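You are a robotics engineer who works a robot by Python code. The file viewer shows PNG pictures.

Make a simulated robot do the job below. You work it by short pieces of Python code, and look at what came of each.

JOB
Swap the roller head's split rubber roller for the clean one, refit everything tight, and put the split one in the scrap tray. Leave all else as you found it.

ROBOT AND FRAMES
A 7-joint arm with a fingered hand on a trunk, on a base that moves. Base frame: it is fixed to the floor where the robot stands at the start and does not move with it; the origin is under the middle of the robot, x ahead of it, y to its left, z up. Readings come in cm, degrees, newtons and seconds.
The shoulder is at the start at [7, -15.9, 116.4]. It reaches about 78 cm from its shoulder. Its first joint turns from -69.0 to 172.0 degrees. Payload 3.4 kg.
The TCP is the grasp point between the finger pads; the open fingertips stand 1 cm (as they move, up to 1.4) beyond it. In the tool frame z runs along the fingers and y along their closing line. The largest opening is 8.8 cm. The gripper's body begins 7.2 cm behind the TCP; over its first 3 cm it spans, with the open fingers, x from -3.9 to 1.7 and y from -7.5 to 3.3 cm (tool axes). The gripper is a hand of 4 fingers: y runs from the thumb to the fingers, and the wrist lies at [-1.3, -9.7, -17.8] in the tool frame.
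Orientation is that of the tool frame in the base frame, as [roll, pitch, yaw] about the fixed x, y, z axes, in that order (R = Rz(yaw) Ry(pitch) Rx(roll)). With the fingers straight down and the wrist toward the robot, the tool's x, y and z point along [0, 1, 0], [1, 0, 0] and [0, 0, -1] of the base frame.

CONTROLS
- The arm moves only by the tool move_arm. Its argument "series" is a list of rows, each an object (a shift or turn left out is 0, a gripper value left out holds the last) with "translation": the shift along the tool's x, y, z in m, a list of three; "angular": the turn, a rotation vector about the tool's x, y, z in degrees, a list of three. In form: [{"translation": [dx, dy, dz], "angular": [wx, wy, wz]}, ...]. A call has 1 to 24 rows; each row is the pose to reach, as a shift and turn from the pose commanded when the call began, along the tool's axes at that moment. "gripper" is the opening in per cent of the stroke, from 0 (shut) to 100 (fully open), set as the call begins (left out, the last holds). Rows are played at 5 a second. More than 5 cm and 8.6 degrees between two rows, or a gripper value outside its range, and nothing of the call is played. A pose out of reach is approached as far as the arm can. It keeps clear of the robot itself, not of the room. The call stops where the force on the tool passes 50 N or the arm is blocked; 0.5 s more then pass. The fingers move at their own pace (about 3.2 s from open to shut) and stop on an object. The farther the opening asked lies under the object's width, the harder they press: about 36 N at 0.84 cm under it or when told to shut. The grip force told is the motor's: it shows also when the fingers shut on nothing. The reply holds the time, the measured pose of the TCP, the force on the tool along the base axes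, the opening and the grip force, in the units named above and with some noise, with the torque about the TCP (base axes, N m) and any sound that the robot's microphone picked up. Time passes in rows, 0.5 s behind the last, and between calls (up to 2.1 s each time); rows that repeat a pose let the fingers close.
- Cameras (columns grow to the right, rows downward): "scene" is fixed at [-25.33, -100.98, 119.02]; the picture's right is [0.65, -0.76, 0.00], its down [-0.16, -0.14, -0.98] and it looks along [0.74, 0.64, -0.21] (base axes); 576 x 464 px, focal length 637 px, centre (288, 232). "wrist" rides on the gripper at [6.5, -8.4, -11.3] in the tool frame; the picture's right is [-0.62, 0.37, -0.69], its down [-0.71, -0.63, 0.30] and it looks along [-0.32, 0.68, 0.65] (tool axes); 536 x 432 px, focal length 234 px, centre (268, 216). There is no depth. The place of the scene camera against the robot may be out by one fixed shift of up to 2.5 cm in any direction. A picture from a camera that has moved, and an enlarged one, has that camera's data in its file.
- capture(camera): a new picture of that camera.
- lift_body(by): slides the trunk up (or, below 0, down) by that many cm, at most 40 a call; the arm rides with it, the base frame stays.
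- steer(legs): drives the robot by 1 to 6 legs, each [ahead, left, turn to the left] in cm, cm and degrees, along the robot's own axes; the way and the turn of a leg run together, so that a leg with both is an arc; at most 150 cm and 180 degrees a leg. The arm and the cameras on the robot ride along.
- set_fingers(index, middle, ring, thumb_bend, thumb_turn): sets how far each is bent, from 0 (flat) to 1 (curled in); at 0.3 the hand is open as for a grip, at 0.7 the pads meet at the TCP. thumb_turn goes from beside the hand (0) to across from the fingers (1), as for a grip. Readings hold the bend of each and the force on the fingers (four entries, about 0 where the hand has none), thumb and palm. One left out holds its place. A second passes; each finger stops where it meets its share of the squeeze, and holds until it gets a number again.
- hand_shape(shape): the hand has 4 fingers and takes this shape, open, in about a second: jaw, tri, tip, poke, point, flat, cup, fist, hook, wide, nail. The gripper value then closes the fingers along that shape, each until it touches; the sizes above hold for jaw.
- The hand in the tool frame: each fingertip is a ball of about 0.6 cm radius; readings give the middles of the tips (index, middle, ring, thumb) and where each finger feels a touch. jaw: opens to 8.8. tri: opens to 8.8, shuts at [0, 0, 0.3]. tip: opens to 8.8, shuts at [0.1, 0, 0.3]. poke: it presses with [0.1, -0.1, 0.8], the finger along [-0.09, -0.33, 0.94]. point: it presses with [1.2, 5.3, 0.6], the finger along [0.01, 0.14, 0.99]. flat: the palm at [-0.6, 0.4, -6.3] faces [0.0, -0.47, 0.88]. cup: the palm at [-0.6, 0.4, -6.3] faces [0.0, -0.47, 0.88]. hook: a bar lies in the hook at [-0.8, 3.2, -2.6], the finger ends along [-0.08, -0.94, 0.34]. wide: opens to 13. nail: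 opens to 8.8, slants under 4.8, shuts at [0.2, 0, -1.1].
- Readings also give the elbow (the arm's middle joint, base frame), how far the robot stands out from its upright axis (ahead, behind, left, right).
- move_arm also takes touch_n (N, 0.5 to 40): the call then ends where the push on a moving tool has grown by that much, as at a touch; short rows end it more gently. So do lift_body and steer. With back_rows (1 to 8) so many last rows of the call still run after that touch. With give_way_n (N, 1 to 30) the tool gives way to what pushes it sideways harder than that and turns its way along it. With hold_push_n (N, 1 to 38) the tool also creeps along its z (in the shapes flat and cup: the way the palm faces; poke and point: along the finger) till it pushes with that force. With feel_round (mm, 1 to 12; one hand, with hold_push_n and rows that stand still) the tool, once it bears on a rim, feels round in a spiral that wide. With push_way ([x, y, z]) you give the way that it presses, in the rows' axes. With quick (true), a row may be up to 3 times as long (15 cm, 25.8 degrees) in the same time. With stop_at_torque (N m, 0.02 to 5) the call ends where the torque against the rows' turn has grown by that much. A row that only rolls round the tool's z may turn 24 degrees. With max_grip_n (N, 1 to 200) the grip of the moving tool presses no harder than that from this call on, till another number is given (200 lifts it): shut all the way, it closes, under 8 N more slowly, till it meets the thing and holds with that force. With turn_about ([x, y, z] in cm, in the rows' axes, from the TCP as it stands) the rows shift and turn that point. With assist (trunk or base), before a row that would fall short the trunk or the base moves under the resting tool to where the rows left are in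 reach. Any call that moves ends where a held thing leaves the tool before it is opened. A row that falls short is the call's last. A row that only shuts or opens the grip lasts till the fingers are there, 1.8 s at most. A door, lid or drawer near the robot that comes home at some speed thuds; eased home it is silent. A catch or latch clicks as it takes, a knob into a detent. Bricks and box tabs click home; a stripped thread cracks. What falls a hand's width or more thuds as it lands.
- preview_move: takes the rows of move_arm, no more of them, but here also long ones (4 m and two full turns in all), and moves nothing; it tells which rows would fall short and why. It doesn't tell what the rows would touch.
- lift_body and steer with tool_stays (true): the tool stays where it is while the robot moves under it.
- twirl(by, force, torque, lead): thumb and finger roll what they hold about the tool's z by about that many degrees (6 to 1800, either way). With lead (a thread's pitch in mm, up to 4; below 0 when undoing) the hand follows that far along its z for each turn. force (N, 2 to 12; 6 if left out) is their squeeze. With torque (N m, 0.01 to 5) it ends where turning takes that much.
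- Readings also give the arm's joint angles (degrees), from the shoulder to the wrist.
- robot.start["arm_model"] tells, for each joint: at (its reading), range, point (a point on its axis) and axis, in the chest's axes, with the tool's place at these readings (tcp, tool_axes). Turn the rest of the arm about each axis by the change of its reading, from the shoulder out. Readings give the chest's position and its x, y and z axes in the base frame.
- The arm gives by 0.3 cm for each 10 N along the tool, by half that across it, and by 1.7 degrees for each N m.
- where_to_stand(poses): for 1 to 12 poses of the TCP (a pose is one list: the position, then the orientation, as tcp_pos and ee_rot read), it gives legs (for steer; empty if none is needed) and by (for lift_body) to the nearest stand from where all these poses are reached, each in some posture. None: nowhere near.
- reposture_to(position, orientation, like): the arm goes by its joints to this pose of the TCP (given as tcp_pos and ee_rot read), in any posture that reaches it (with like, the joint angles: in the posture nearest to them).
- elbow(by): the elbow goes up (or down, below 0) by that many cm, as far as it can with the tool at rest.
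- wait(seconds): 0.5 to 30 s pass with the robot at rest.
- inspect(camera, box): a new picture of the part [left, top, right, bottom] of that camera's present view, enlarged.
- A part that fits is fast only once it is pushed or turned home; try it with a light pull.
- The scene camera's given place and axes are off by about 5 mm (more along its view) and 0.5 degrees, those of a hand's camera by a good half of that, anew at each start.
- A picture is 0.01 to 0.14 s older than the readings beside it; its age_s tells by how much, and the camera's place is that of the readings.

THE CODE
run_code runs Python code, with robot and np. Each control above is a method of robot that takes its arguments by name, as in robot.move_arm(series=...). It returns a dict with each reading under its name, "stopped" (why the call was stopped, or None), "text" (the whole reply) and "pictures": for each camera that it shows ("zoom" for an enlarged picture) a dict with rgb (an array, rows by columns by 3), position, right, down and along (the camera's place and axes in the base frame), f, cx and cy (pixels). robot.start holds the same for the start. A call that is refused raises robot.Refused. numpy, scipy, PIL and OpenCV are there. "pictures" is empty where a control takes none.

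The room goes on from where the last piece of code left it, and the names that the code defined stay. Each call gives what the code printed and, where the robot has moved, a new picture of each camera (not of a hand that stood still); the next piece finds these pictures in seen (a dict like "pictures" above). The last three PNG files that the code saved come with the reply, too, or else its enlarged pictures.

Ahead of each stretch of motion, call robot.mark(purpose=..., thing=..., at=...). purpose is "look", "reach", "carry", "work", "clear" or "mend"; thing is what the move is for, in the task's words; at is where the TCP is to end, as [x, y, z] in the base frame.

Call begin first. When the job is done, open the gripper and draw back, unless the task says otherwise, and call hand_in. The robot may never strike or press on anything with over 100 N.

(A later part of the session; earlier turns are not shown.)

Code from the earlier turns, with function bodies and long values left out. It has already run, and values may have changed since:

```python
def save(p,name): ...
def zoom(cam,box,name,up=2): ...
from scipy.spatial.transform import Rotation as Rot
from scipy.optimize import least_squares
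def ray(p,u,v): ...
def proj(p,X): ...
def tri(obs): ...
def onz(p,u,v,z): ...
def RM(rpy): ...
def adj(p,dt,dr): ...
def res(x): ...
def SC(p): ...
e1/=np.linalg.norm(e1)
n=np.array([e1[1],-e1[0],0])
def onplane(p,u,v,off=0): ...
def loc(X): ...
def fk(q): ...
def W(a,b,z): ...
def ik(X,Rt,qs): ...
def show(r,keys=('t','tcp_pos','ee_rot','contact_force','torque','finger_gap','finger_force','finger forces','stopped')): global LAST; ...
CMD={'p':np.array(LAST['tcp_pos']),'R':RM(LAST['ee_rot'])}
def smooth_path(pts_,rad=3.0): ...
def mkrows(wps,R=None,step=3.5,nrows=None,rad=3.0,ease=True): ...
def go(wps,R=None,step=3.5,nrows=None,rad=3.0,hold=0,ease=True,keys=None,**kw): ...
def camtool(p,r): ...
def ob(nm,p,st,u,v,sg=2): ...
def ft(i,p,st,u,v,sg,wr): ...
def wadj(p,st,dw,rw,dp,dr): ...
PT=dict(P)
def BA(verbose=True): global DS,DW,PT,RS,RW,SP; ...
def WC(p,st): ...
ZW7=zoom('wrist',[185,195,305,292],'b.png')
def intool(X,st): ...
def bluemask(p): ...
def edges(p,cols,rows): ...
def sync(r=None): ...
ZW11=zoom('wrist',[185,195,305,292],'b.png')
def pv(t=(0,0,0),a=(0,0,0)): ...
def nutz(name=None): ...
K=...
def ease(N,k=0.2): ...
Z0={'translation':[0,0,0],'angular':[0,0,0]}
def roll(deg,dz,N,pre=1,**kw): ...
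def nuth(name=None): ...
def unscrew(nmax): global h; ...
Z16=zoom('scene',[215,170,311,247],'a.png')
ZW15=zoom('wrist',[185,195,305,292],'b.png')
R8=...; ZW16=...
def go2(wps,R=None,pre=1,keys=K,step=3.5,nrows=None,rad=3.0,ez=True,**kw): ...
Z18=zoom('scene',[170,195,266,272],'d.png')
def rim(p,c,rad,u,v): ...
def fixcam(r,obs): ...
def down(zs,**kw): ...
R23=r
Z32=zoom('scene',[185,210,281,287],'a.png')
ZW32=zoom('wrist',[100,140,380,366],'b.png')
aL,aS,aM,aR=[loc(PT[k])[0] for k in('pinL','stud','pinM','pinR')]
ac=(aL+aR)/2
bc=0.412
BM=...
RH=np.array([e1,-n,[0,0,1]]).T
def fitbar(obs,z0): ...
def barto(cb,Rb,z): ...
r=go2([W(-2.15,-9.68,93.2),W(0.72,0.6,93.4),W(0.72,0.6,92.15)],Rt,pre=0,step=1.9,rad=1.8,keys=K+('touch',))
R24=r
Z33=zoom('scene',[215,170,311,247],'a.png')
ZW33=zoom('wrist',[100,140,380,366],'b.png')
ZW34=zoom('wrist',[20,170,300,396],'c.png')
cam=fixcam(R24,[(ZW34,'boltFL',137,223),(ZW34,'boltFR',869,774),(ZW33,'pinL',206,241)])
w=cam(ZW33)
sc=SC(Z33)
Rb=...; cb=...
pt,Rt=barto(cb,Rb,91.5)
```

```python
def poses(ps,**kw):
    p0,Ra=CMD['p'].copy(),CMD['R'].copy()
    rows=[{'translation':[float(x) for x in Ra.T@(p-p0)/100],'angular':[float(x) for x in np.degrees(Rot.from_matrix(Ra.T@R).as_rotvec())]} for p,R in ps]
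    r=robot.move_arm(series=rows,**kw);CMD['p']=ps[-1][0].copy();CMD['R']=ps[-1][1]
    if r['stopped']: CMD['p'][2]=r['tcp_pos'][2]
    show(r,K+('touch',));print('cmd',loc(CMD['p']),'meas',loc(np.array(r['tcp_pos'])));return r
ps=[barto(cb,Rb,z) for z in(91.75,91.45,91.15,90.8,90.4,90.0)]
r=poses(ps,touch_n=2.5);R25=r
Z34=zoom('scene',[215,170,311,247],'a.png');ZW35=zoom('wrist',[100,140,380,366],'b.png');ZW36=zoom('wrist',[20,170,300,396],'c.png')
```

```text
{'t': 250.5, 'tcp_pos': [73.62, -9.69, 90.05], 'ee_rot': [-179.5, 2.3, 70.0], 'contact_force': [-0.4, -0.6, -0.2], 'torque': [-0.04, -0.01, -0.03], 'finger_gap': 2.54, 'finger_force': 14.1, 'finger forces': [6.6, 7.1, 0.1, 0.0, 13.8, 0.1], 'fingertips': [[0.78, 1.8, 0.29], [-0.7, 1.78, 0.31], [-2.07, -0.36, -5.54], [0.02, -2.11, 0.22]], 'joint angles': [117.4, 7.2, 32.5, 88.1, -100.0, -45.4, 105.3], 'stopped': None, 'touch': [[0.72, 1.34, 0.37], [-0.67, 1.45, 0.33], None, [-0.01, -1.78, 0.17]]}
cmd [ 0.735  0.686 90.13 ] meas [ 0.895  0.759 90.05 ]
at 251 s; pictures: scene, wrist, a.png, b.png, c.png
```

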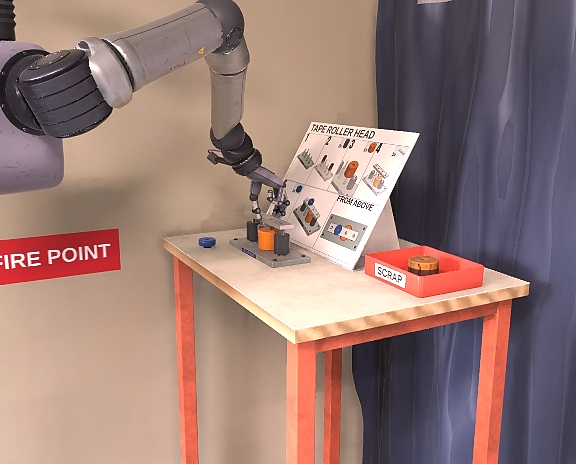

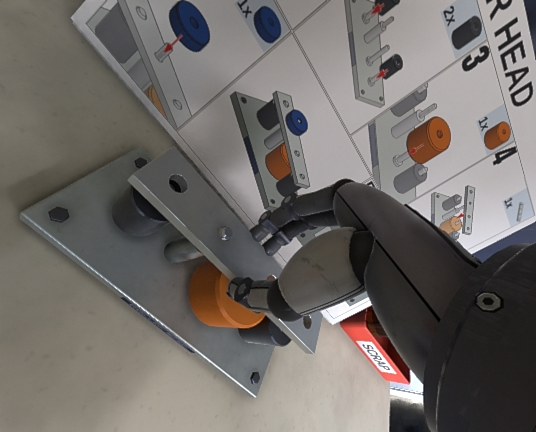

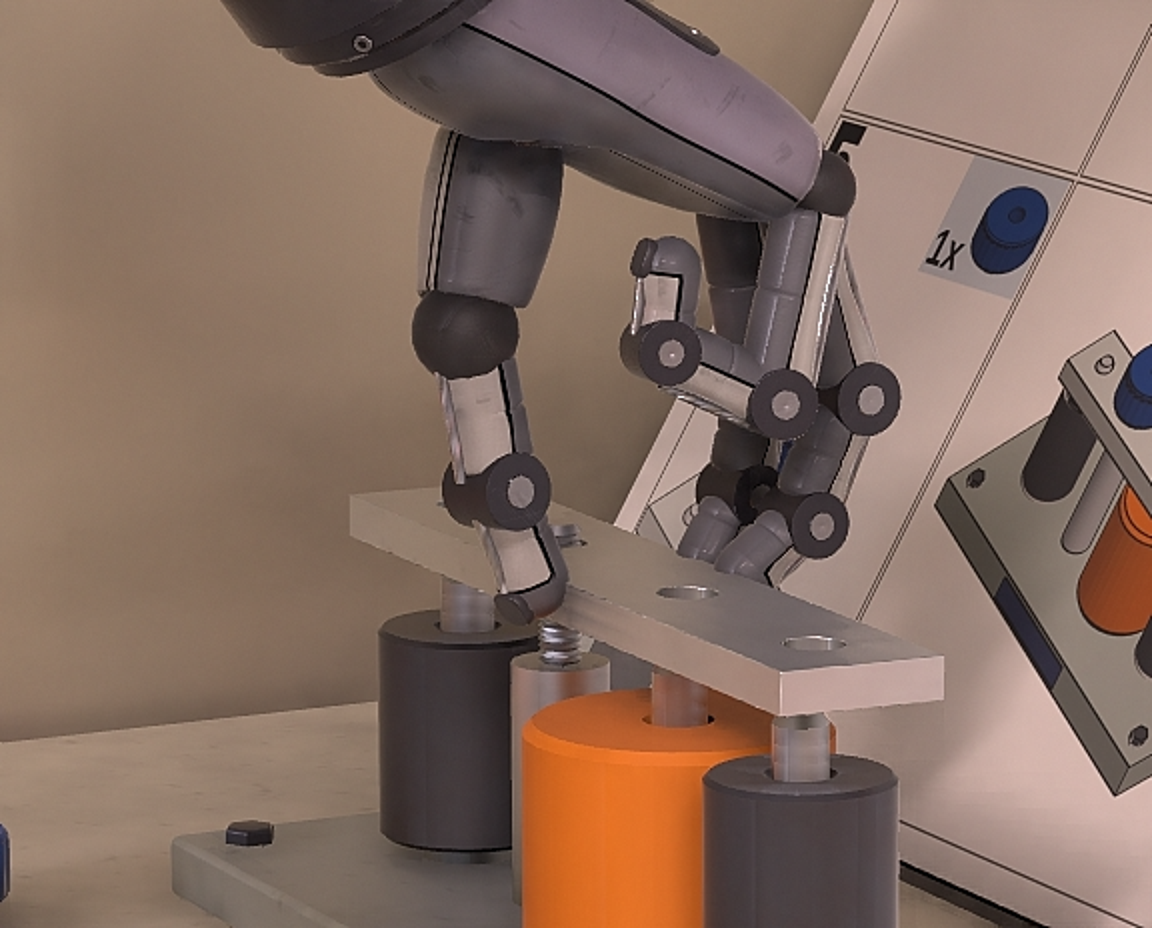

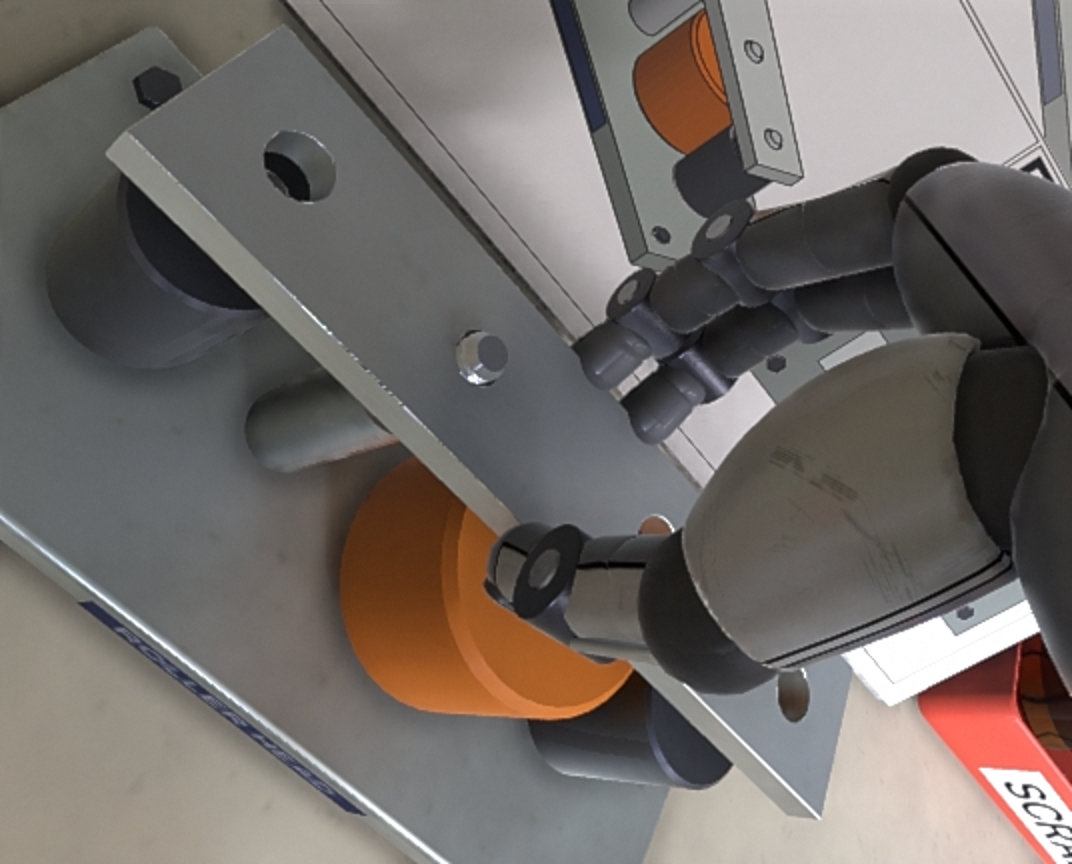

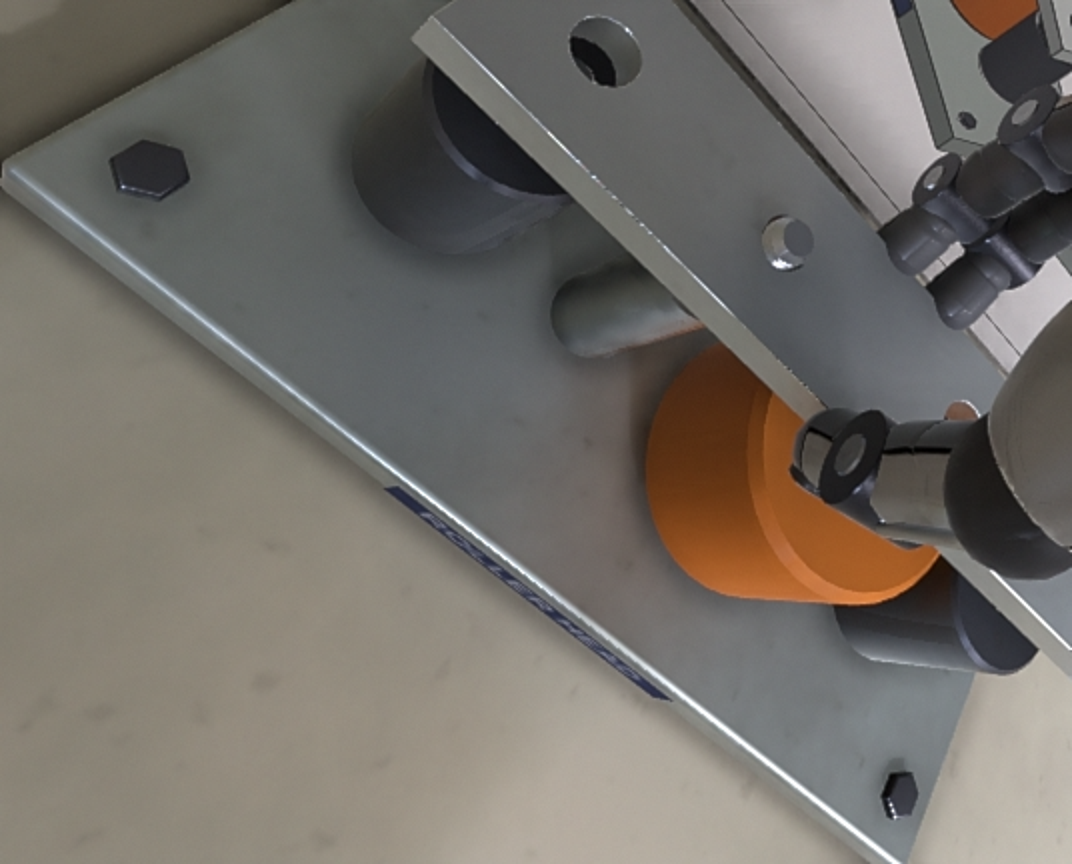

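```python
cam=fixcam(R25,[(ZW36,'boltFL',151,168),(ZW36,'boltFR',903,794),(ZW35,'stud',492,352)]);w=cam(ZW35);sc=SC(Z34)
cb,Rb=fitbar([(w,'L',300,166),(w,'FL',128,131),(w,'BL',285,25),(w,'FR',822,819),(w,'R',793,693),
  (sc,'M',688,592.5),(sc,'R',813,643),(sc,'FR',780,673),(sc,'BR',943,657),(sc,'FL',350,495)],90)
pt,Rt=barto(cb,Rb,89.5);print(loc(pt),Rot.from_matrix(Rt).as_euler('xyz',degrees=True))
```

```text
fix [-0.019  0.012 -0.079  0.006 -0.033 -0.021] res [ 0.712 -0.657 -0.713 -0.385 -1.183  1.381]
bar [ 0.834  0.52  90.     1.023 -0.357  1.398] 
res [ 1.3  2.2 -0.2 -0.5 -0.8  0.6 -3.  -0.9 -0.6  0.  -0.8  0.3  0.7  0.8  0.8 -2.  -1.2 -1.6  1.5 -1.1]
[ 0.771  0.573 89.634] [179.524   2.969  68.942]
at 251 s; pictures: none, as the robot has not moved
```

```python
Rt=RM([179.9,2.7,69.15])
ps=[(W(0.76,0.59,z),Rt) for z in(90.0,89.85,89.7,89.55,89.35,89.15,88.95,88.8,88.65,88.5,88.4)]
r=poses(ps,touch_n=3);R26=r
Z35=zoom('scene',[215,180,311,257],'a.png');ZW37=zoom('wrist',[100,140,380,366],'b.png')
```

```text
{'t': 253.4, 'tcp_pos': [73.42, -9.6, 88.63], 'ee_rot': [179.9, 2.5, 68.9], 'contact_force': [-0.4, -0.1, 0.8], 'torque': [0.01, 0.02, 0.01], 'finger_gap': 2.46, 'finger_force': 14.1, 'finger forces': [6.9, 7.2, 0.0, 0.0, 14.3, 0.0], 'fingertips': [[0.66, 1.77, 0.41], [-0.82, 1.88, 0.26], [-2.07, -0.36, -5.54], [0.02, -2.05, 0.28]], 'joint angles': [115.6, 5.6, 31.4, 87.2, -101.5, -45.4, 108.6], 'stopped': "stopped in row 11: the force on the tool changed by as much as was asked; the commanded pose now lies on the row's line, as far along as the tool got", 'touch': [[0.66, 1.36, 0.46], [-0.81, 1.54, 0.3], None, [0.03, -1.78, 0.35]]}
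cmd [ 0.76  0.59 88.63] meas [ 0.906  0.54  88.63 ]
at 253 s; pictures: scene, wrist, a.png, b.png
```

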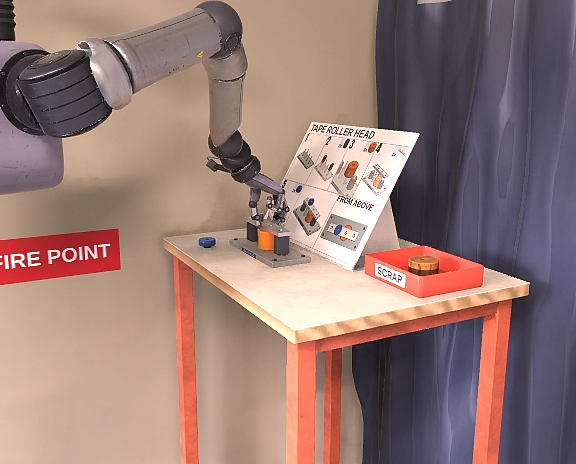

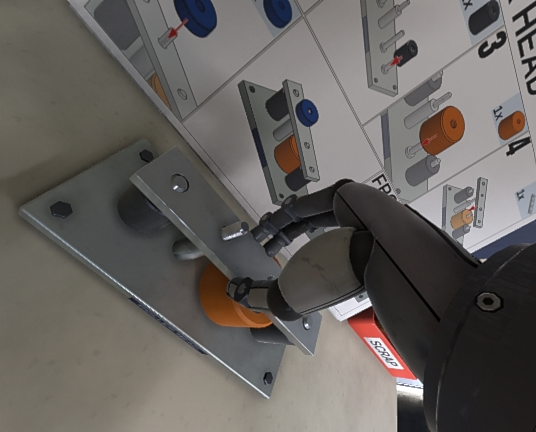

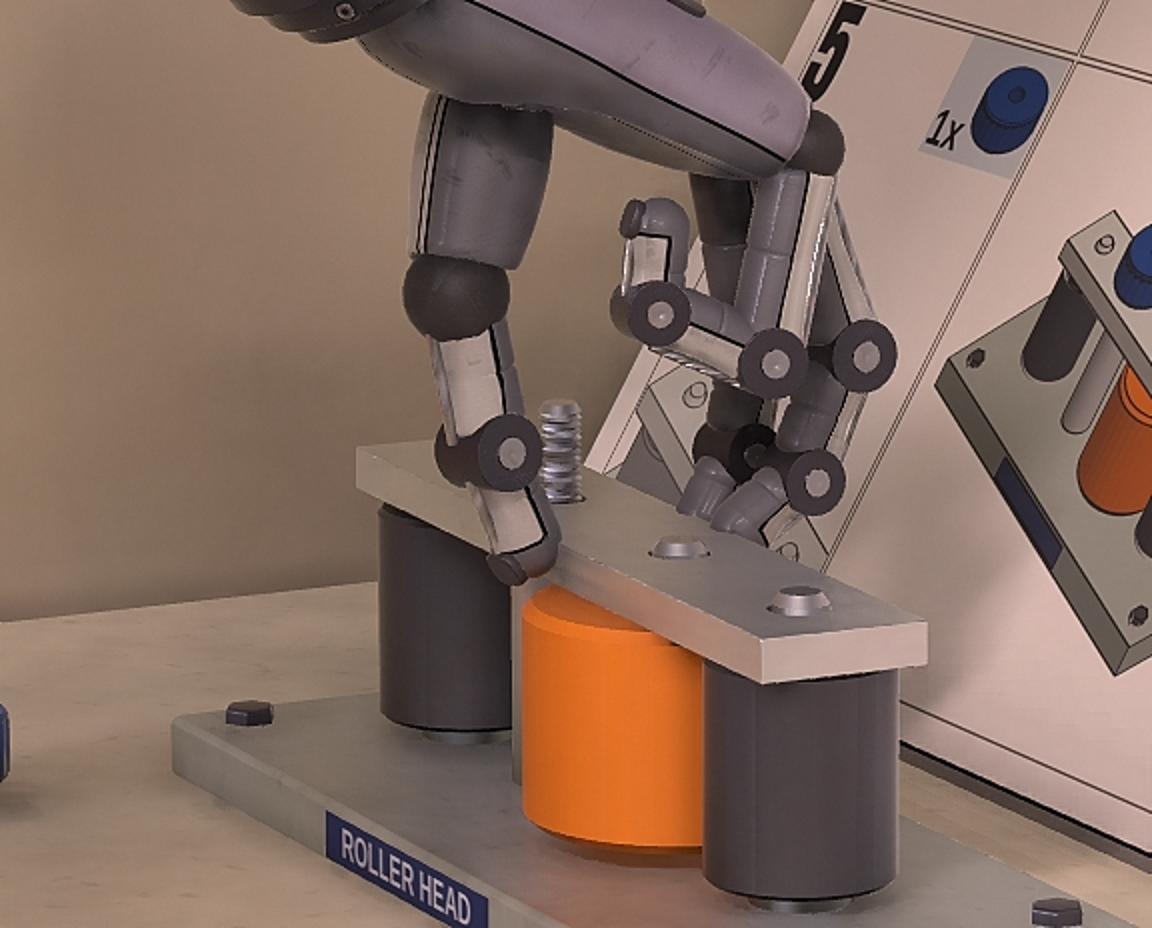

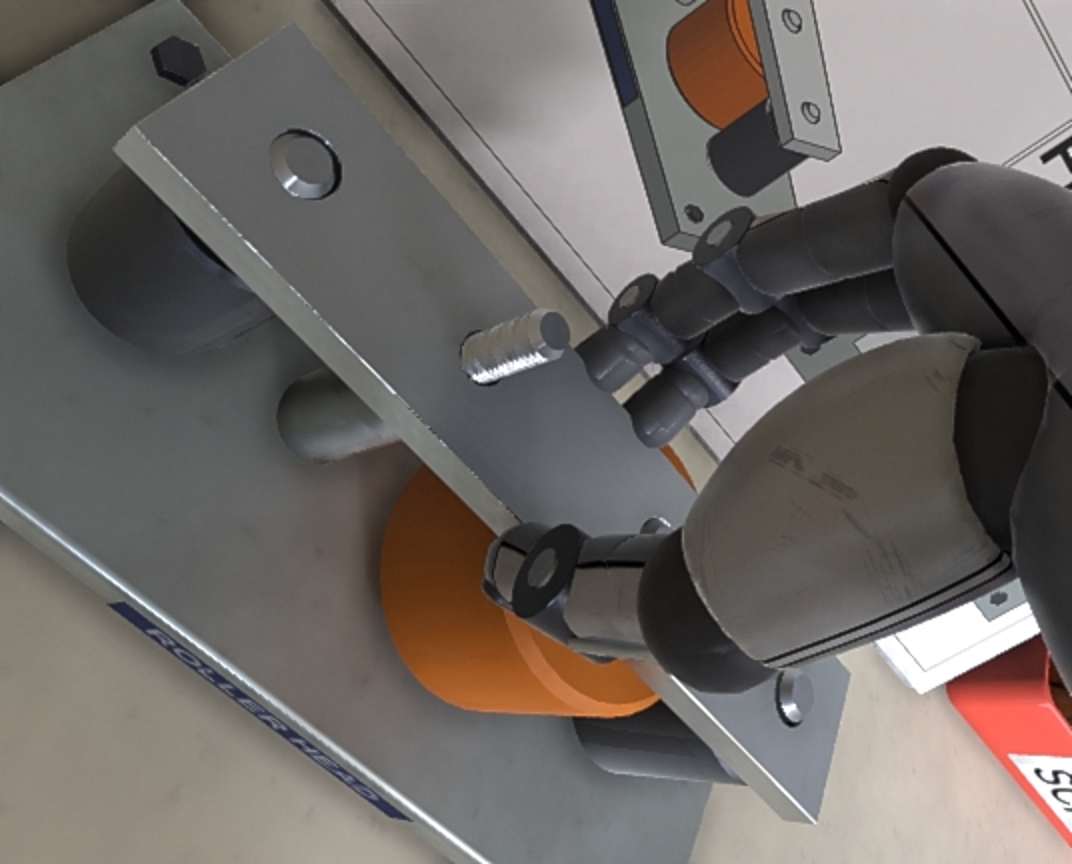

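```python
NT,e=tri([(WC(ZW16,8),662,570),(SC(Z18),445.5,530)]);print(loc(NT),e)
robot.mark(purpose='clear',thing='top bar',at=list(W(0.76,0.59,92.5)))
r=robot.move_arm(series=[Z0],gripper=56)
robot.mark(purpose='reach',thing='blue thumb nut on the table',at=list(W(11.45,-9.55,83.55)))
RT=RM([180,0.1,69.0])
r=go2([W(0.76,0.59,93.5),W(11.3,-9.42,93.0),W(11.3,-9.42,87.5)],RT,pre=0,step=2.6,rad=1.3)
r=show(robot.hand_shape(shape='tip'),K);R27=r
Z36=zoom('scene',[180,185,310,290],'a.png');ZW38=zoom('wrist',[165,195,285,292],'b.png')
```

```text
[11.211 -9.546 84.08 ] [0.01, 0.01]
{'t': 258.5, 'tcp_pos': [67.98, 3.92, 87.5], 'ee_rot': [-179.7, 0.1, 68.8], 'contact_force': [-0.5, -0.2, -0.3], 'torque': [-0.01, 0.0, -0.02], 'finger_gap': 5.03, 'finger_force': 0.1, 'finger forces': [0.1, 0.0, 0.0, 0.0, 0.1, 0.0], 'fingertips': [[0.74, 3.02, 0.41], [-0.79, 3.05, 0.3], [-2.03, -0.65, -4.7], [-0.02, -3.21, 0.23]], 'joint angles': [113.4, -11.7, 38.5, 84.4, -96.4, -53.0, 120.5], 'stopped': None}
cmd [67.926  3.706 87.5  ] [11.3  -9.42 87.5 ] meas [11.519 -9.448 87.5  ]
{'t': 259.4, 'tcp_pos': [68.0, 3.92, 87.48], 'ee_rot': [-179.8, 0.1, 68.8], 'contact_force': [-0.1, 0.0, -1.1], 'torque': [0.02, 0.01, -0.03], 'finger_gap': 8.28, 'finger_force': 0.1, 'finger forces': [0.1, 0.1, 0.1, 0.0, 0.0, 0.0], 'fingertips': [[0.03, 4.95, 0.24], [-0.76, -0.32, -3.78], [-2.03, -0.65, -4.7], [-0.02, -5.0, 0.01]], 'joint angles': [113.4, -11.7, 38.5, 84.3, -96.4, -52.9, 120.5], 'stopped': None}
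at 259 s; pictures: scene, wrist, a.png, b.png
```

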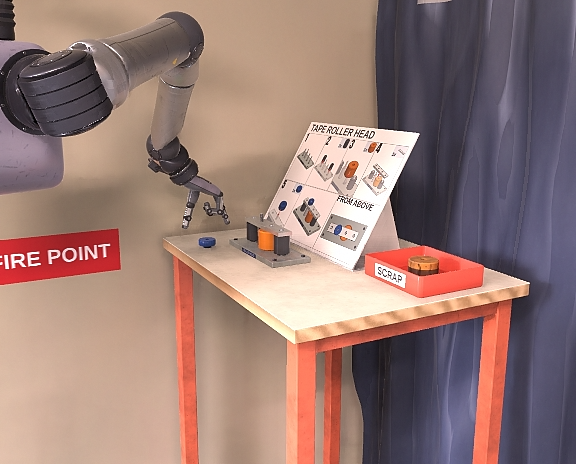

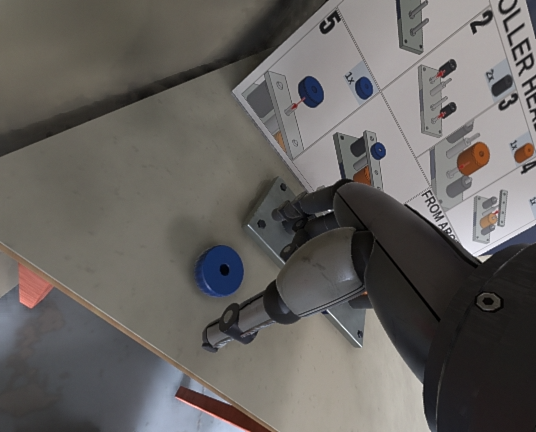

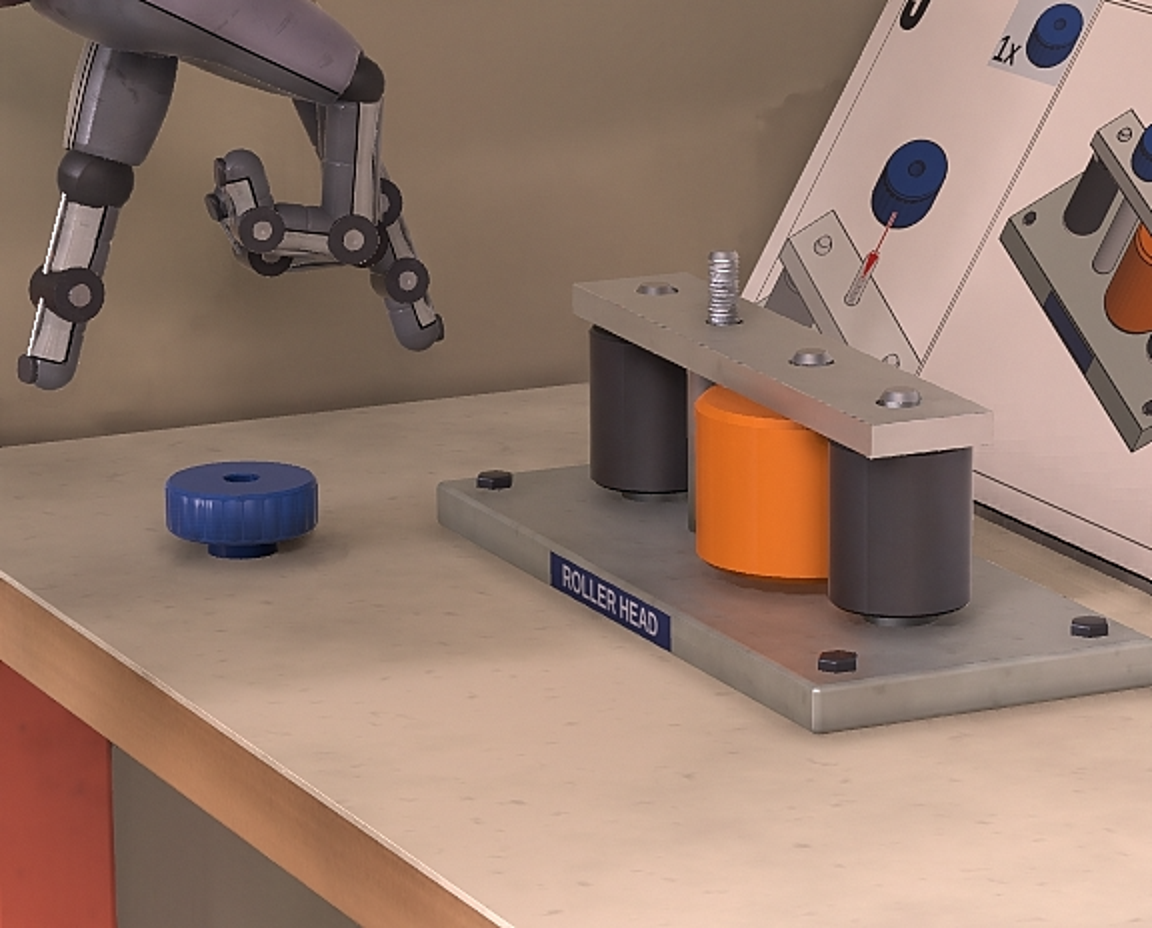

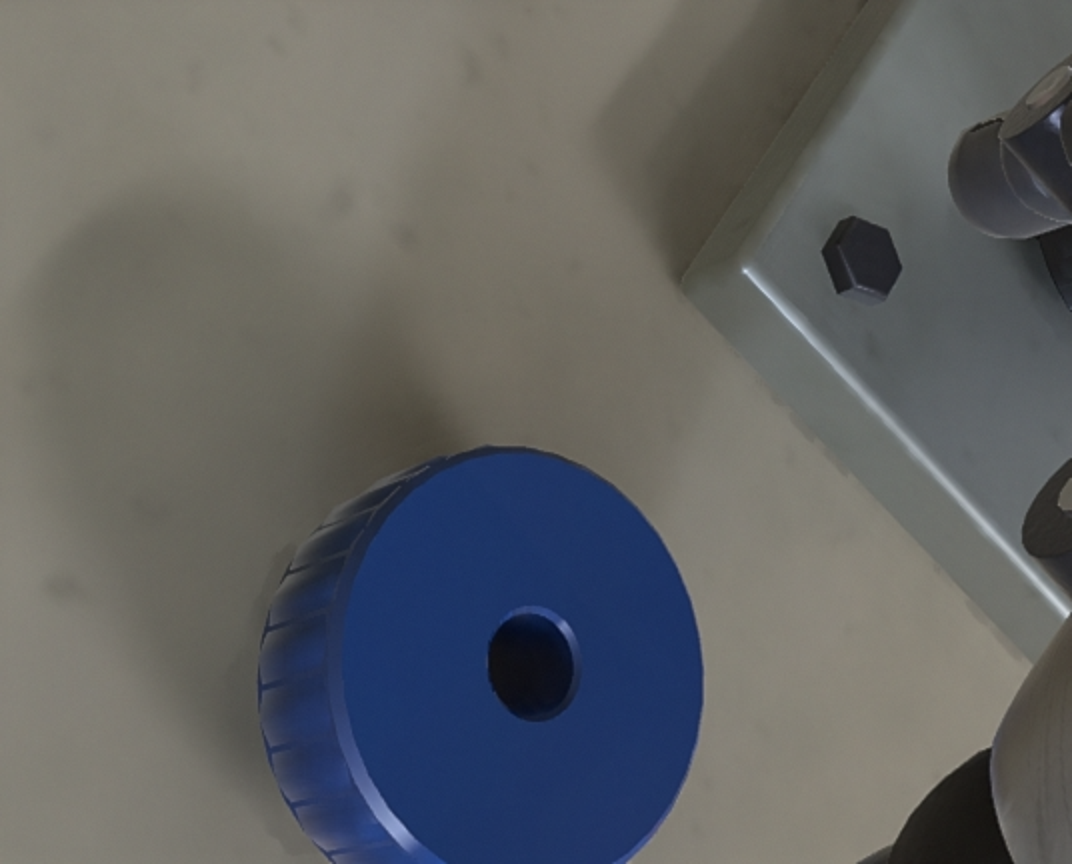

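```python
cam=fixcam(R27,[(ZW38,'boltFL',869,254)])
NT,e=tri([(cam(ZW38),534,663),(SC(Z18),445.5,530)]);print(loc(NT),e,camtool(ZW38,R27)[0],camtool(ZW16,R8)[0])
def incam(c,X): return np.array([c['right'],c['down'],c['along']])@(X-c['position'])
def fromcam(c,v): return c['position']+np.array([c['right'],c['down'],c['along']]).T@v
REFN=(incam(WC(ZW7,3),PT['nut'])+incam(WC(ZW11,5),PT['nut5']))/2
d=NT-fromcam(cam(ZW38),REFN);print(d,d@e1,d@n)
if np.linalg.norm(d[:2])<0.5 and -4.2<d[2]<-3.6:
    r=go2([CMD['p']+d],RM([179.8,0.0,69.0]),pre=0,nrows=7,gripper=56);R28=r
Z37=zoom('scene',[170,195,266,272],'a.png');ZW39=zoom('wrist',[185,195,305,292],'b.png')
```

```text
fix [ 0.055  0.036  0.01   0.005 -0.012  0.018] res [-0.123 -0.642]
[11.417 -9.481 84.018] [0.0, 0.0] [  6.44   -8.466 -11.352] [  6.322  -8.347 -11.475]
[-0.071  0.004 -3.758] -0.021928691838243267 -0.0677719907374626
{'t': 261.5, 'tcp_pos': [67.93, 3.81, 83.79], 'ee_rot': [179.9, -0.2, 68.8], 'contact_force': [0.6, 0.3, 0.2], 'torque': [0.01, -0.02, 0.0], 'finger_gap': 4.89, 'finger_force': 0.1, 'finger forces': [0.1, 0.0, 0.0, 0.0, 0.0, 0.1], 'fingertips': [[-0.04, 3.01, 0.29], [-0.62, -0.25, -3.82], [-2.03, -0.65, -4.7], [0.09, -3.26, 0.33]], 'joint angles': [107.2, -12.6, 36.9, 81.1, -101.3, -52.6, 123.7], 'stopped': None}
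cmd [67.855  3.71  83.742] [11.278 -9.488 83.742] meas [11.399 -9.455 83.79 ]
at 261 s; pictures: scene, wrist, a.png, b.png
```

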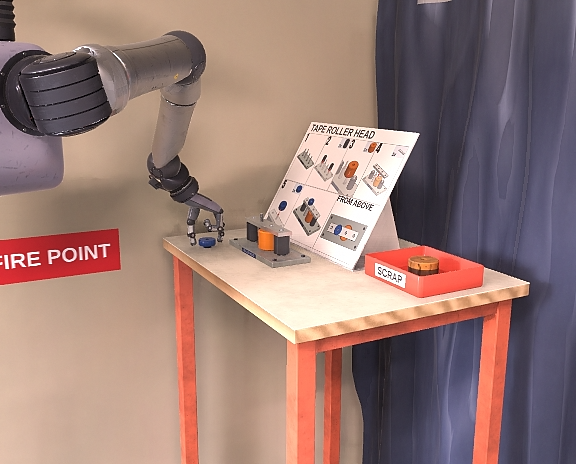

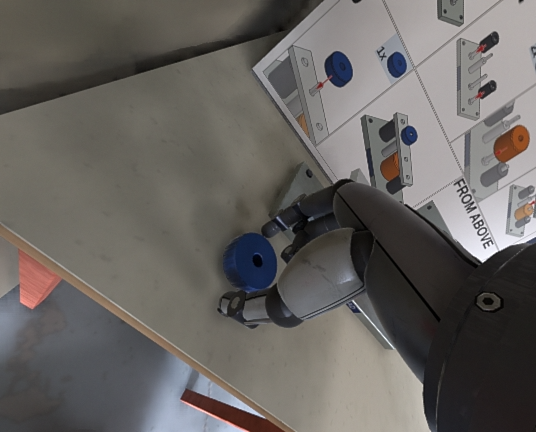

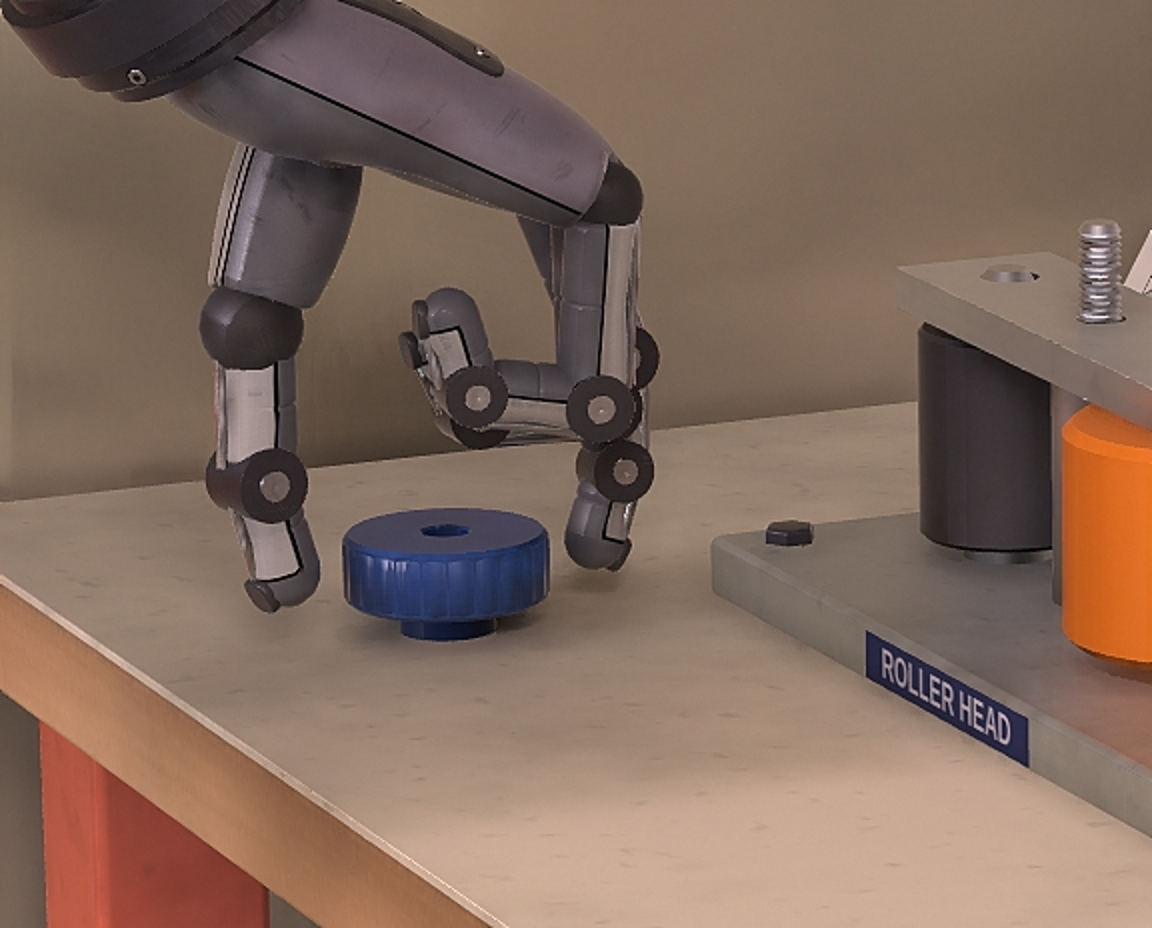

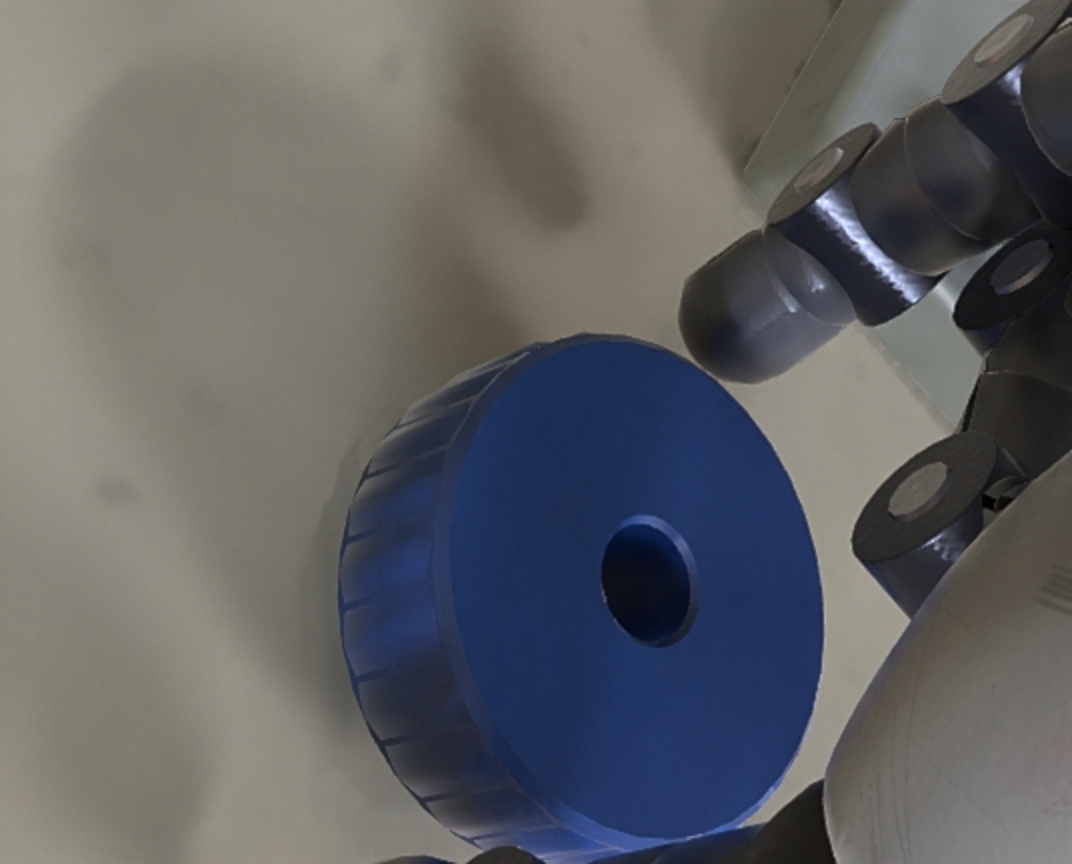

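```python
r=show(robot.move_arm(series=[Z0],gripper=0,max_grip_n=8),K+('touch',))
ff=r['finger forces']
RN=Rot.from_euler('z',103,degrees=True).as_matrix()@CMD['R']
wps=[W(11.28,-9.49,93.3),W(3.55,0.42,93.8),W(3.55,0.42,92.55)]
rows,_,_=mkrows(wps,RN,nrows=18,rad=1.8);t=robot.preview_move(series=rows)['text'];print(t)
if ff[4]>4 and ff[0]>4 and t.startswith('every'):
    robot.mark(purpose='carry',thing='blue thumb nut: back onto the stud',at=list(W(3.65,0.42,90.7)))
    r=go2(wps,RN,pre=0,nrows=18,rad=1.8,keys=K+('touch',));R29=r
Z38=zoom('scene',[215,170,311,247],'a.png');ZW40=zoom('wrist',[185,195,305,292],'b.png');ZW41=zoom('wrist',[30,190,330,432],'c.png')
```

```text
{'t': 263.2, 'tcp_pos': [67.94, 3.82, 83.78], 'ee_rot': [179.9, -0.3, 68.8], 'contact_force': [0.3, 0.5, -0.4], 'torque': [-0.02, 0.0, 0.02], 'finger_gap': 3.17, 'finger_force': 8.2, 'finger forces': [7.5, 0.0, 0.0, 0.0, 7.5, 0.1], 'fingertips': [[-0.04, 2.08, 0.29], [-0.67, -0.29, -4.57], [-2.06, -0.6, -5.13], [0.06, -2.47, 0.2]], 'joint angles': [107.2, -12.6, 36.9, 81.2, -101.4, -52.5, 123.9], 'stopped': None, 'touch': [[0.04, 1.83, 0.26], None, None, [-0.02, -2.0, 0.21]]}
every row is in reach
fingertips at the last pose, as now bent (base frame): [[74.6, -4.9, 92.2], [74.9, -7.4, 97.1], [76.2, -7.9, 97.7], [73.9, -9.3, 92.3]]
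{'t': 267.3, 'tcp_pos': [74.25, -7.04, 92.44], 'ee_rot': [179.8, 0.1, 171.5], 'contact_force': [1.0, 0.0, -0.5], 'torque': [-0.01, 0.0, 0.03], 'finger_gap': 3.13, 'finger_force': 8.1, 'finger forces': [7.5, 0.0, 0.0, 0.0, 7.5, 0.0], 'fingertips': [[-0.04, 2.07, 0.42], [-0.71, -0.19, -4.85], [-2.18, -0.31, -5.46], [0.06, -2.47, 0.2]], 'joint angles': [90.9, 26.2, 74.7, 59.8, -48.3, -56.0, -62.7], 'stopped': None, 'touch': [[0.03, 1.79, 0.33], None, None, [-0.18, -1.93, 0.23]]}
cmd [74.271 -7.094 92.55 ] [ 3.55  0.42 92.55] meas [ 3.593  0.381 92.44 ]
at 267 s; pictures: scene, wrist, a.png, b.png, c.png
```

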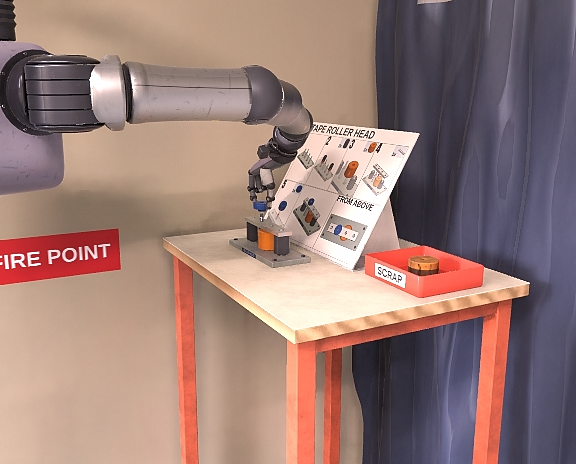

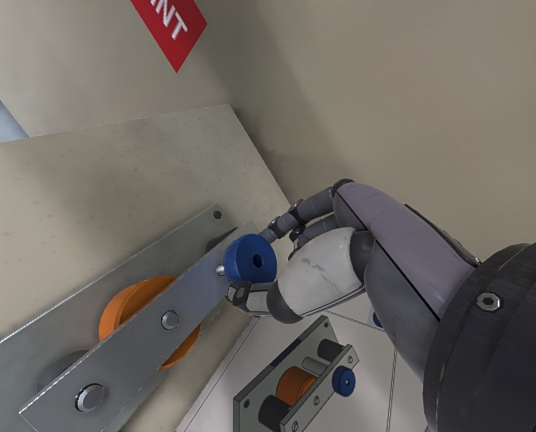

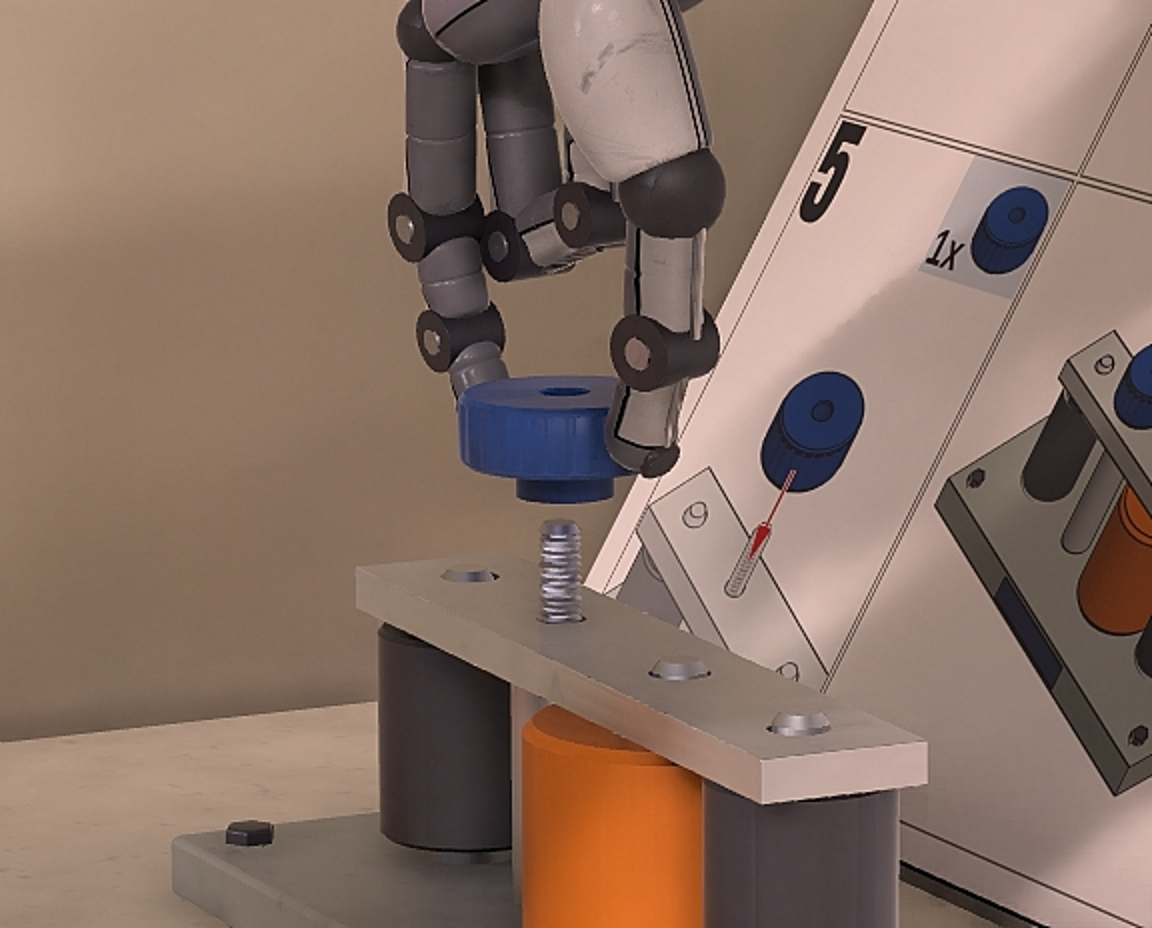

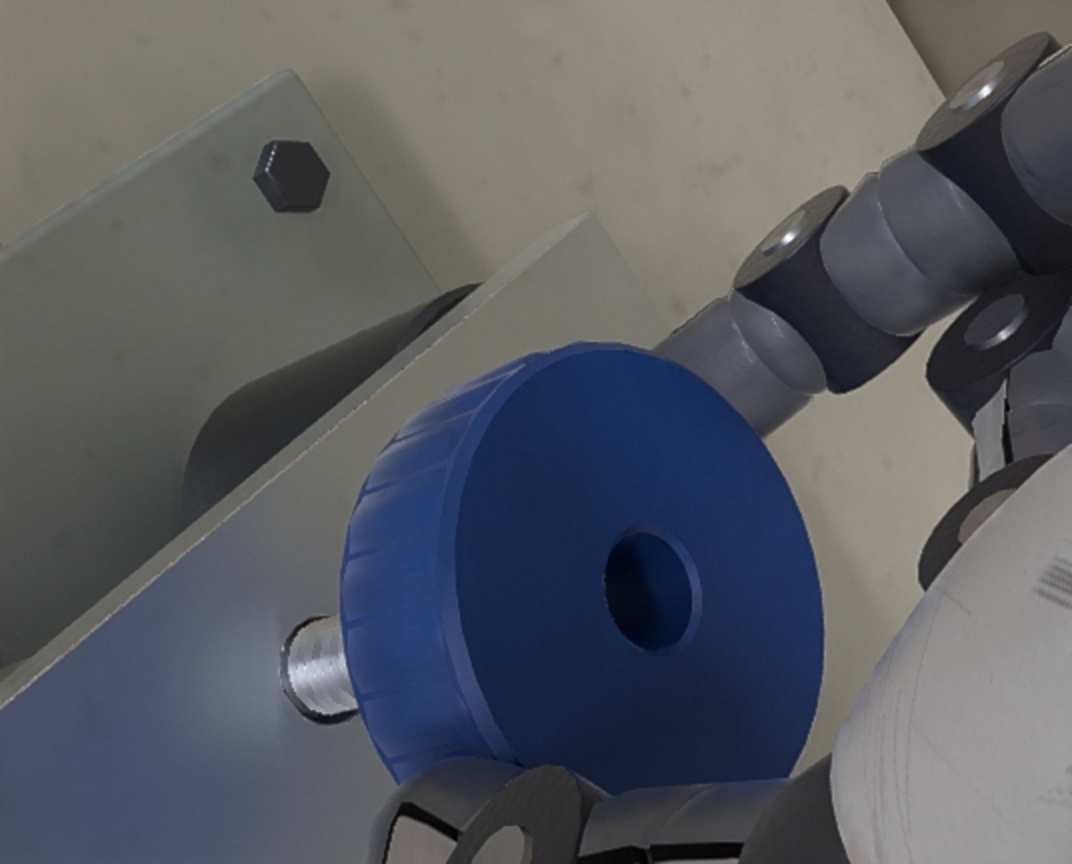

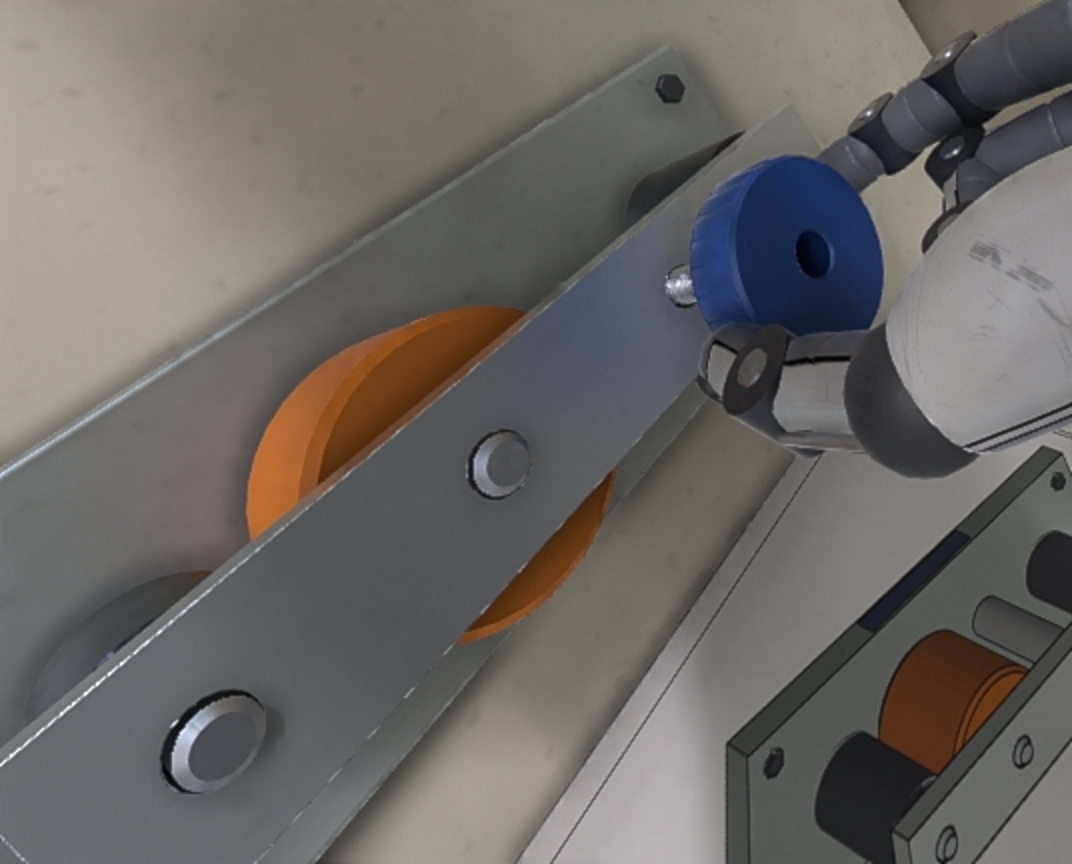

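```python
cam=fixcam(R29,[(ZW40,'boltFL',298,175),(ZW41,'pinM',507,460),(ZW41,'pinR',224,741)])
X,e=tri([(cam(ZW40),654,587),(SC(Z38),566,391)]);print(X,e,X-PT['stud'])
cam7=lambda p:WC(p,7)
X7,e=tri([(cam7(ZW15),661,571),(SC(Z16),567,342.5)]);print(X7,e,X7-PT['stud'])
```

```text
fix [-0.03  -0.045  0.009  0.009  0.003 -0.028] res [ 0.115 -0.201  1.481  1.536 -1.549 -0.822]
[74.39  -7.069 92.811] [0.02, 0.02] [ 0.088 -0.08   2.415]
[74.403 -7.102 93.707] [0.01, 0.01] [ 0.1   -0.112  3.312]
at 267 s; pictures: none, as the robot has not moved
```

```python
p=CMD['p']+[-0.05,0.09,0]
ps=[(np.array([p[0],p[1],z]),CMD['R']) for z in(92.35,92.15,91.95,91.75,91.5,91.25,91.05,90.9,90.75,90.6,90.5)]
r=poses(ps,touch_n=2.5);R30=r
print(nuth('a.png'));ZW42=zoom('wrist',[185,195,305,292],'b.png')
```

```text
{'t': 270.3, 'tcp_pos': [74.21, -7.01, 90.7], 'ee_rot': [179.8, 0.2, 171.5], 'contact_force': [-0.3, 1.3, 0.8], 'torque': [0.06, -0.01, 0.02], 'finger_gap': 3.13, 'finger_force': 7.8, 'finger forces': [7.6, 0.0, 0.1, 0.0, 7.2, 0.0], 'fingertips': [[0.0, 2.13, 0.33], [-0.71, -0.19, -4.85], [-2.18, -0.31, -5.46], [0.06, -2.47, 0.2]], 'joint angles': [89.1, 25.5, 74.2, 58.7, -48.0, -54.6, -64.3], 'stopped': "stopped in row 11: the force on the tool changed by as much as was asked; the commanded pose now lies on the row's line, as far along as the tool got", 'touch': [[0.01, 1.82, 0.45], None, None, [-0.15, -1.88, 0.21]]}
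cmd [ 3.616  0.341 90.7  ] meas [ 3.606  0.333 90.7  ]
0.5068500000000005
at 270 s; pictures: scene, wrist, a.png, b.png
```

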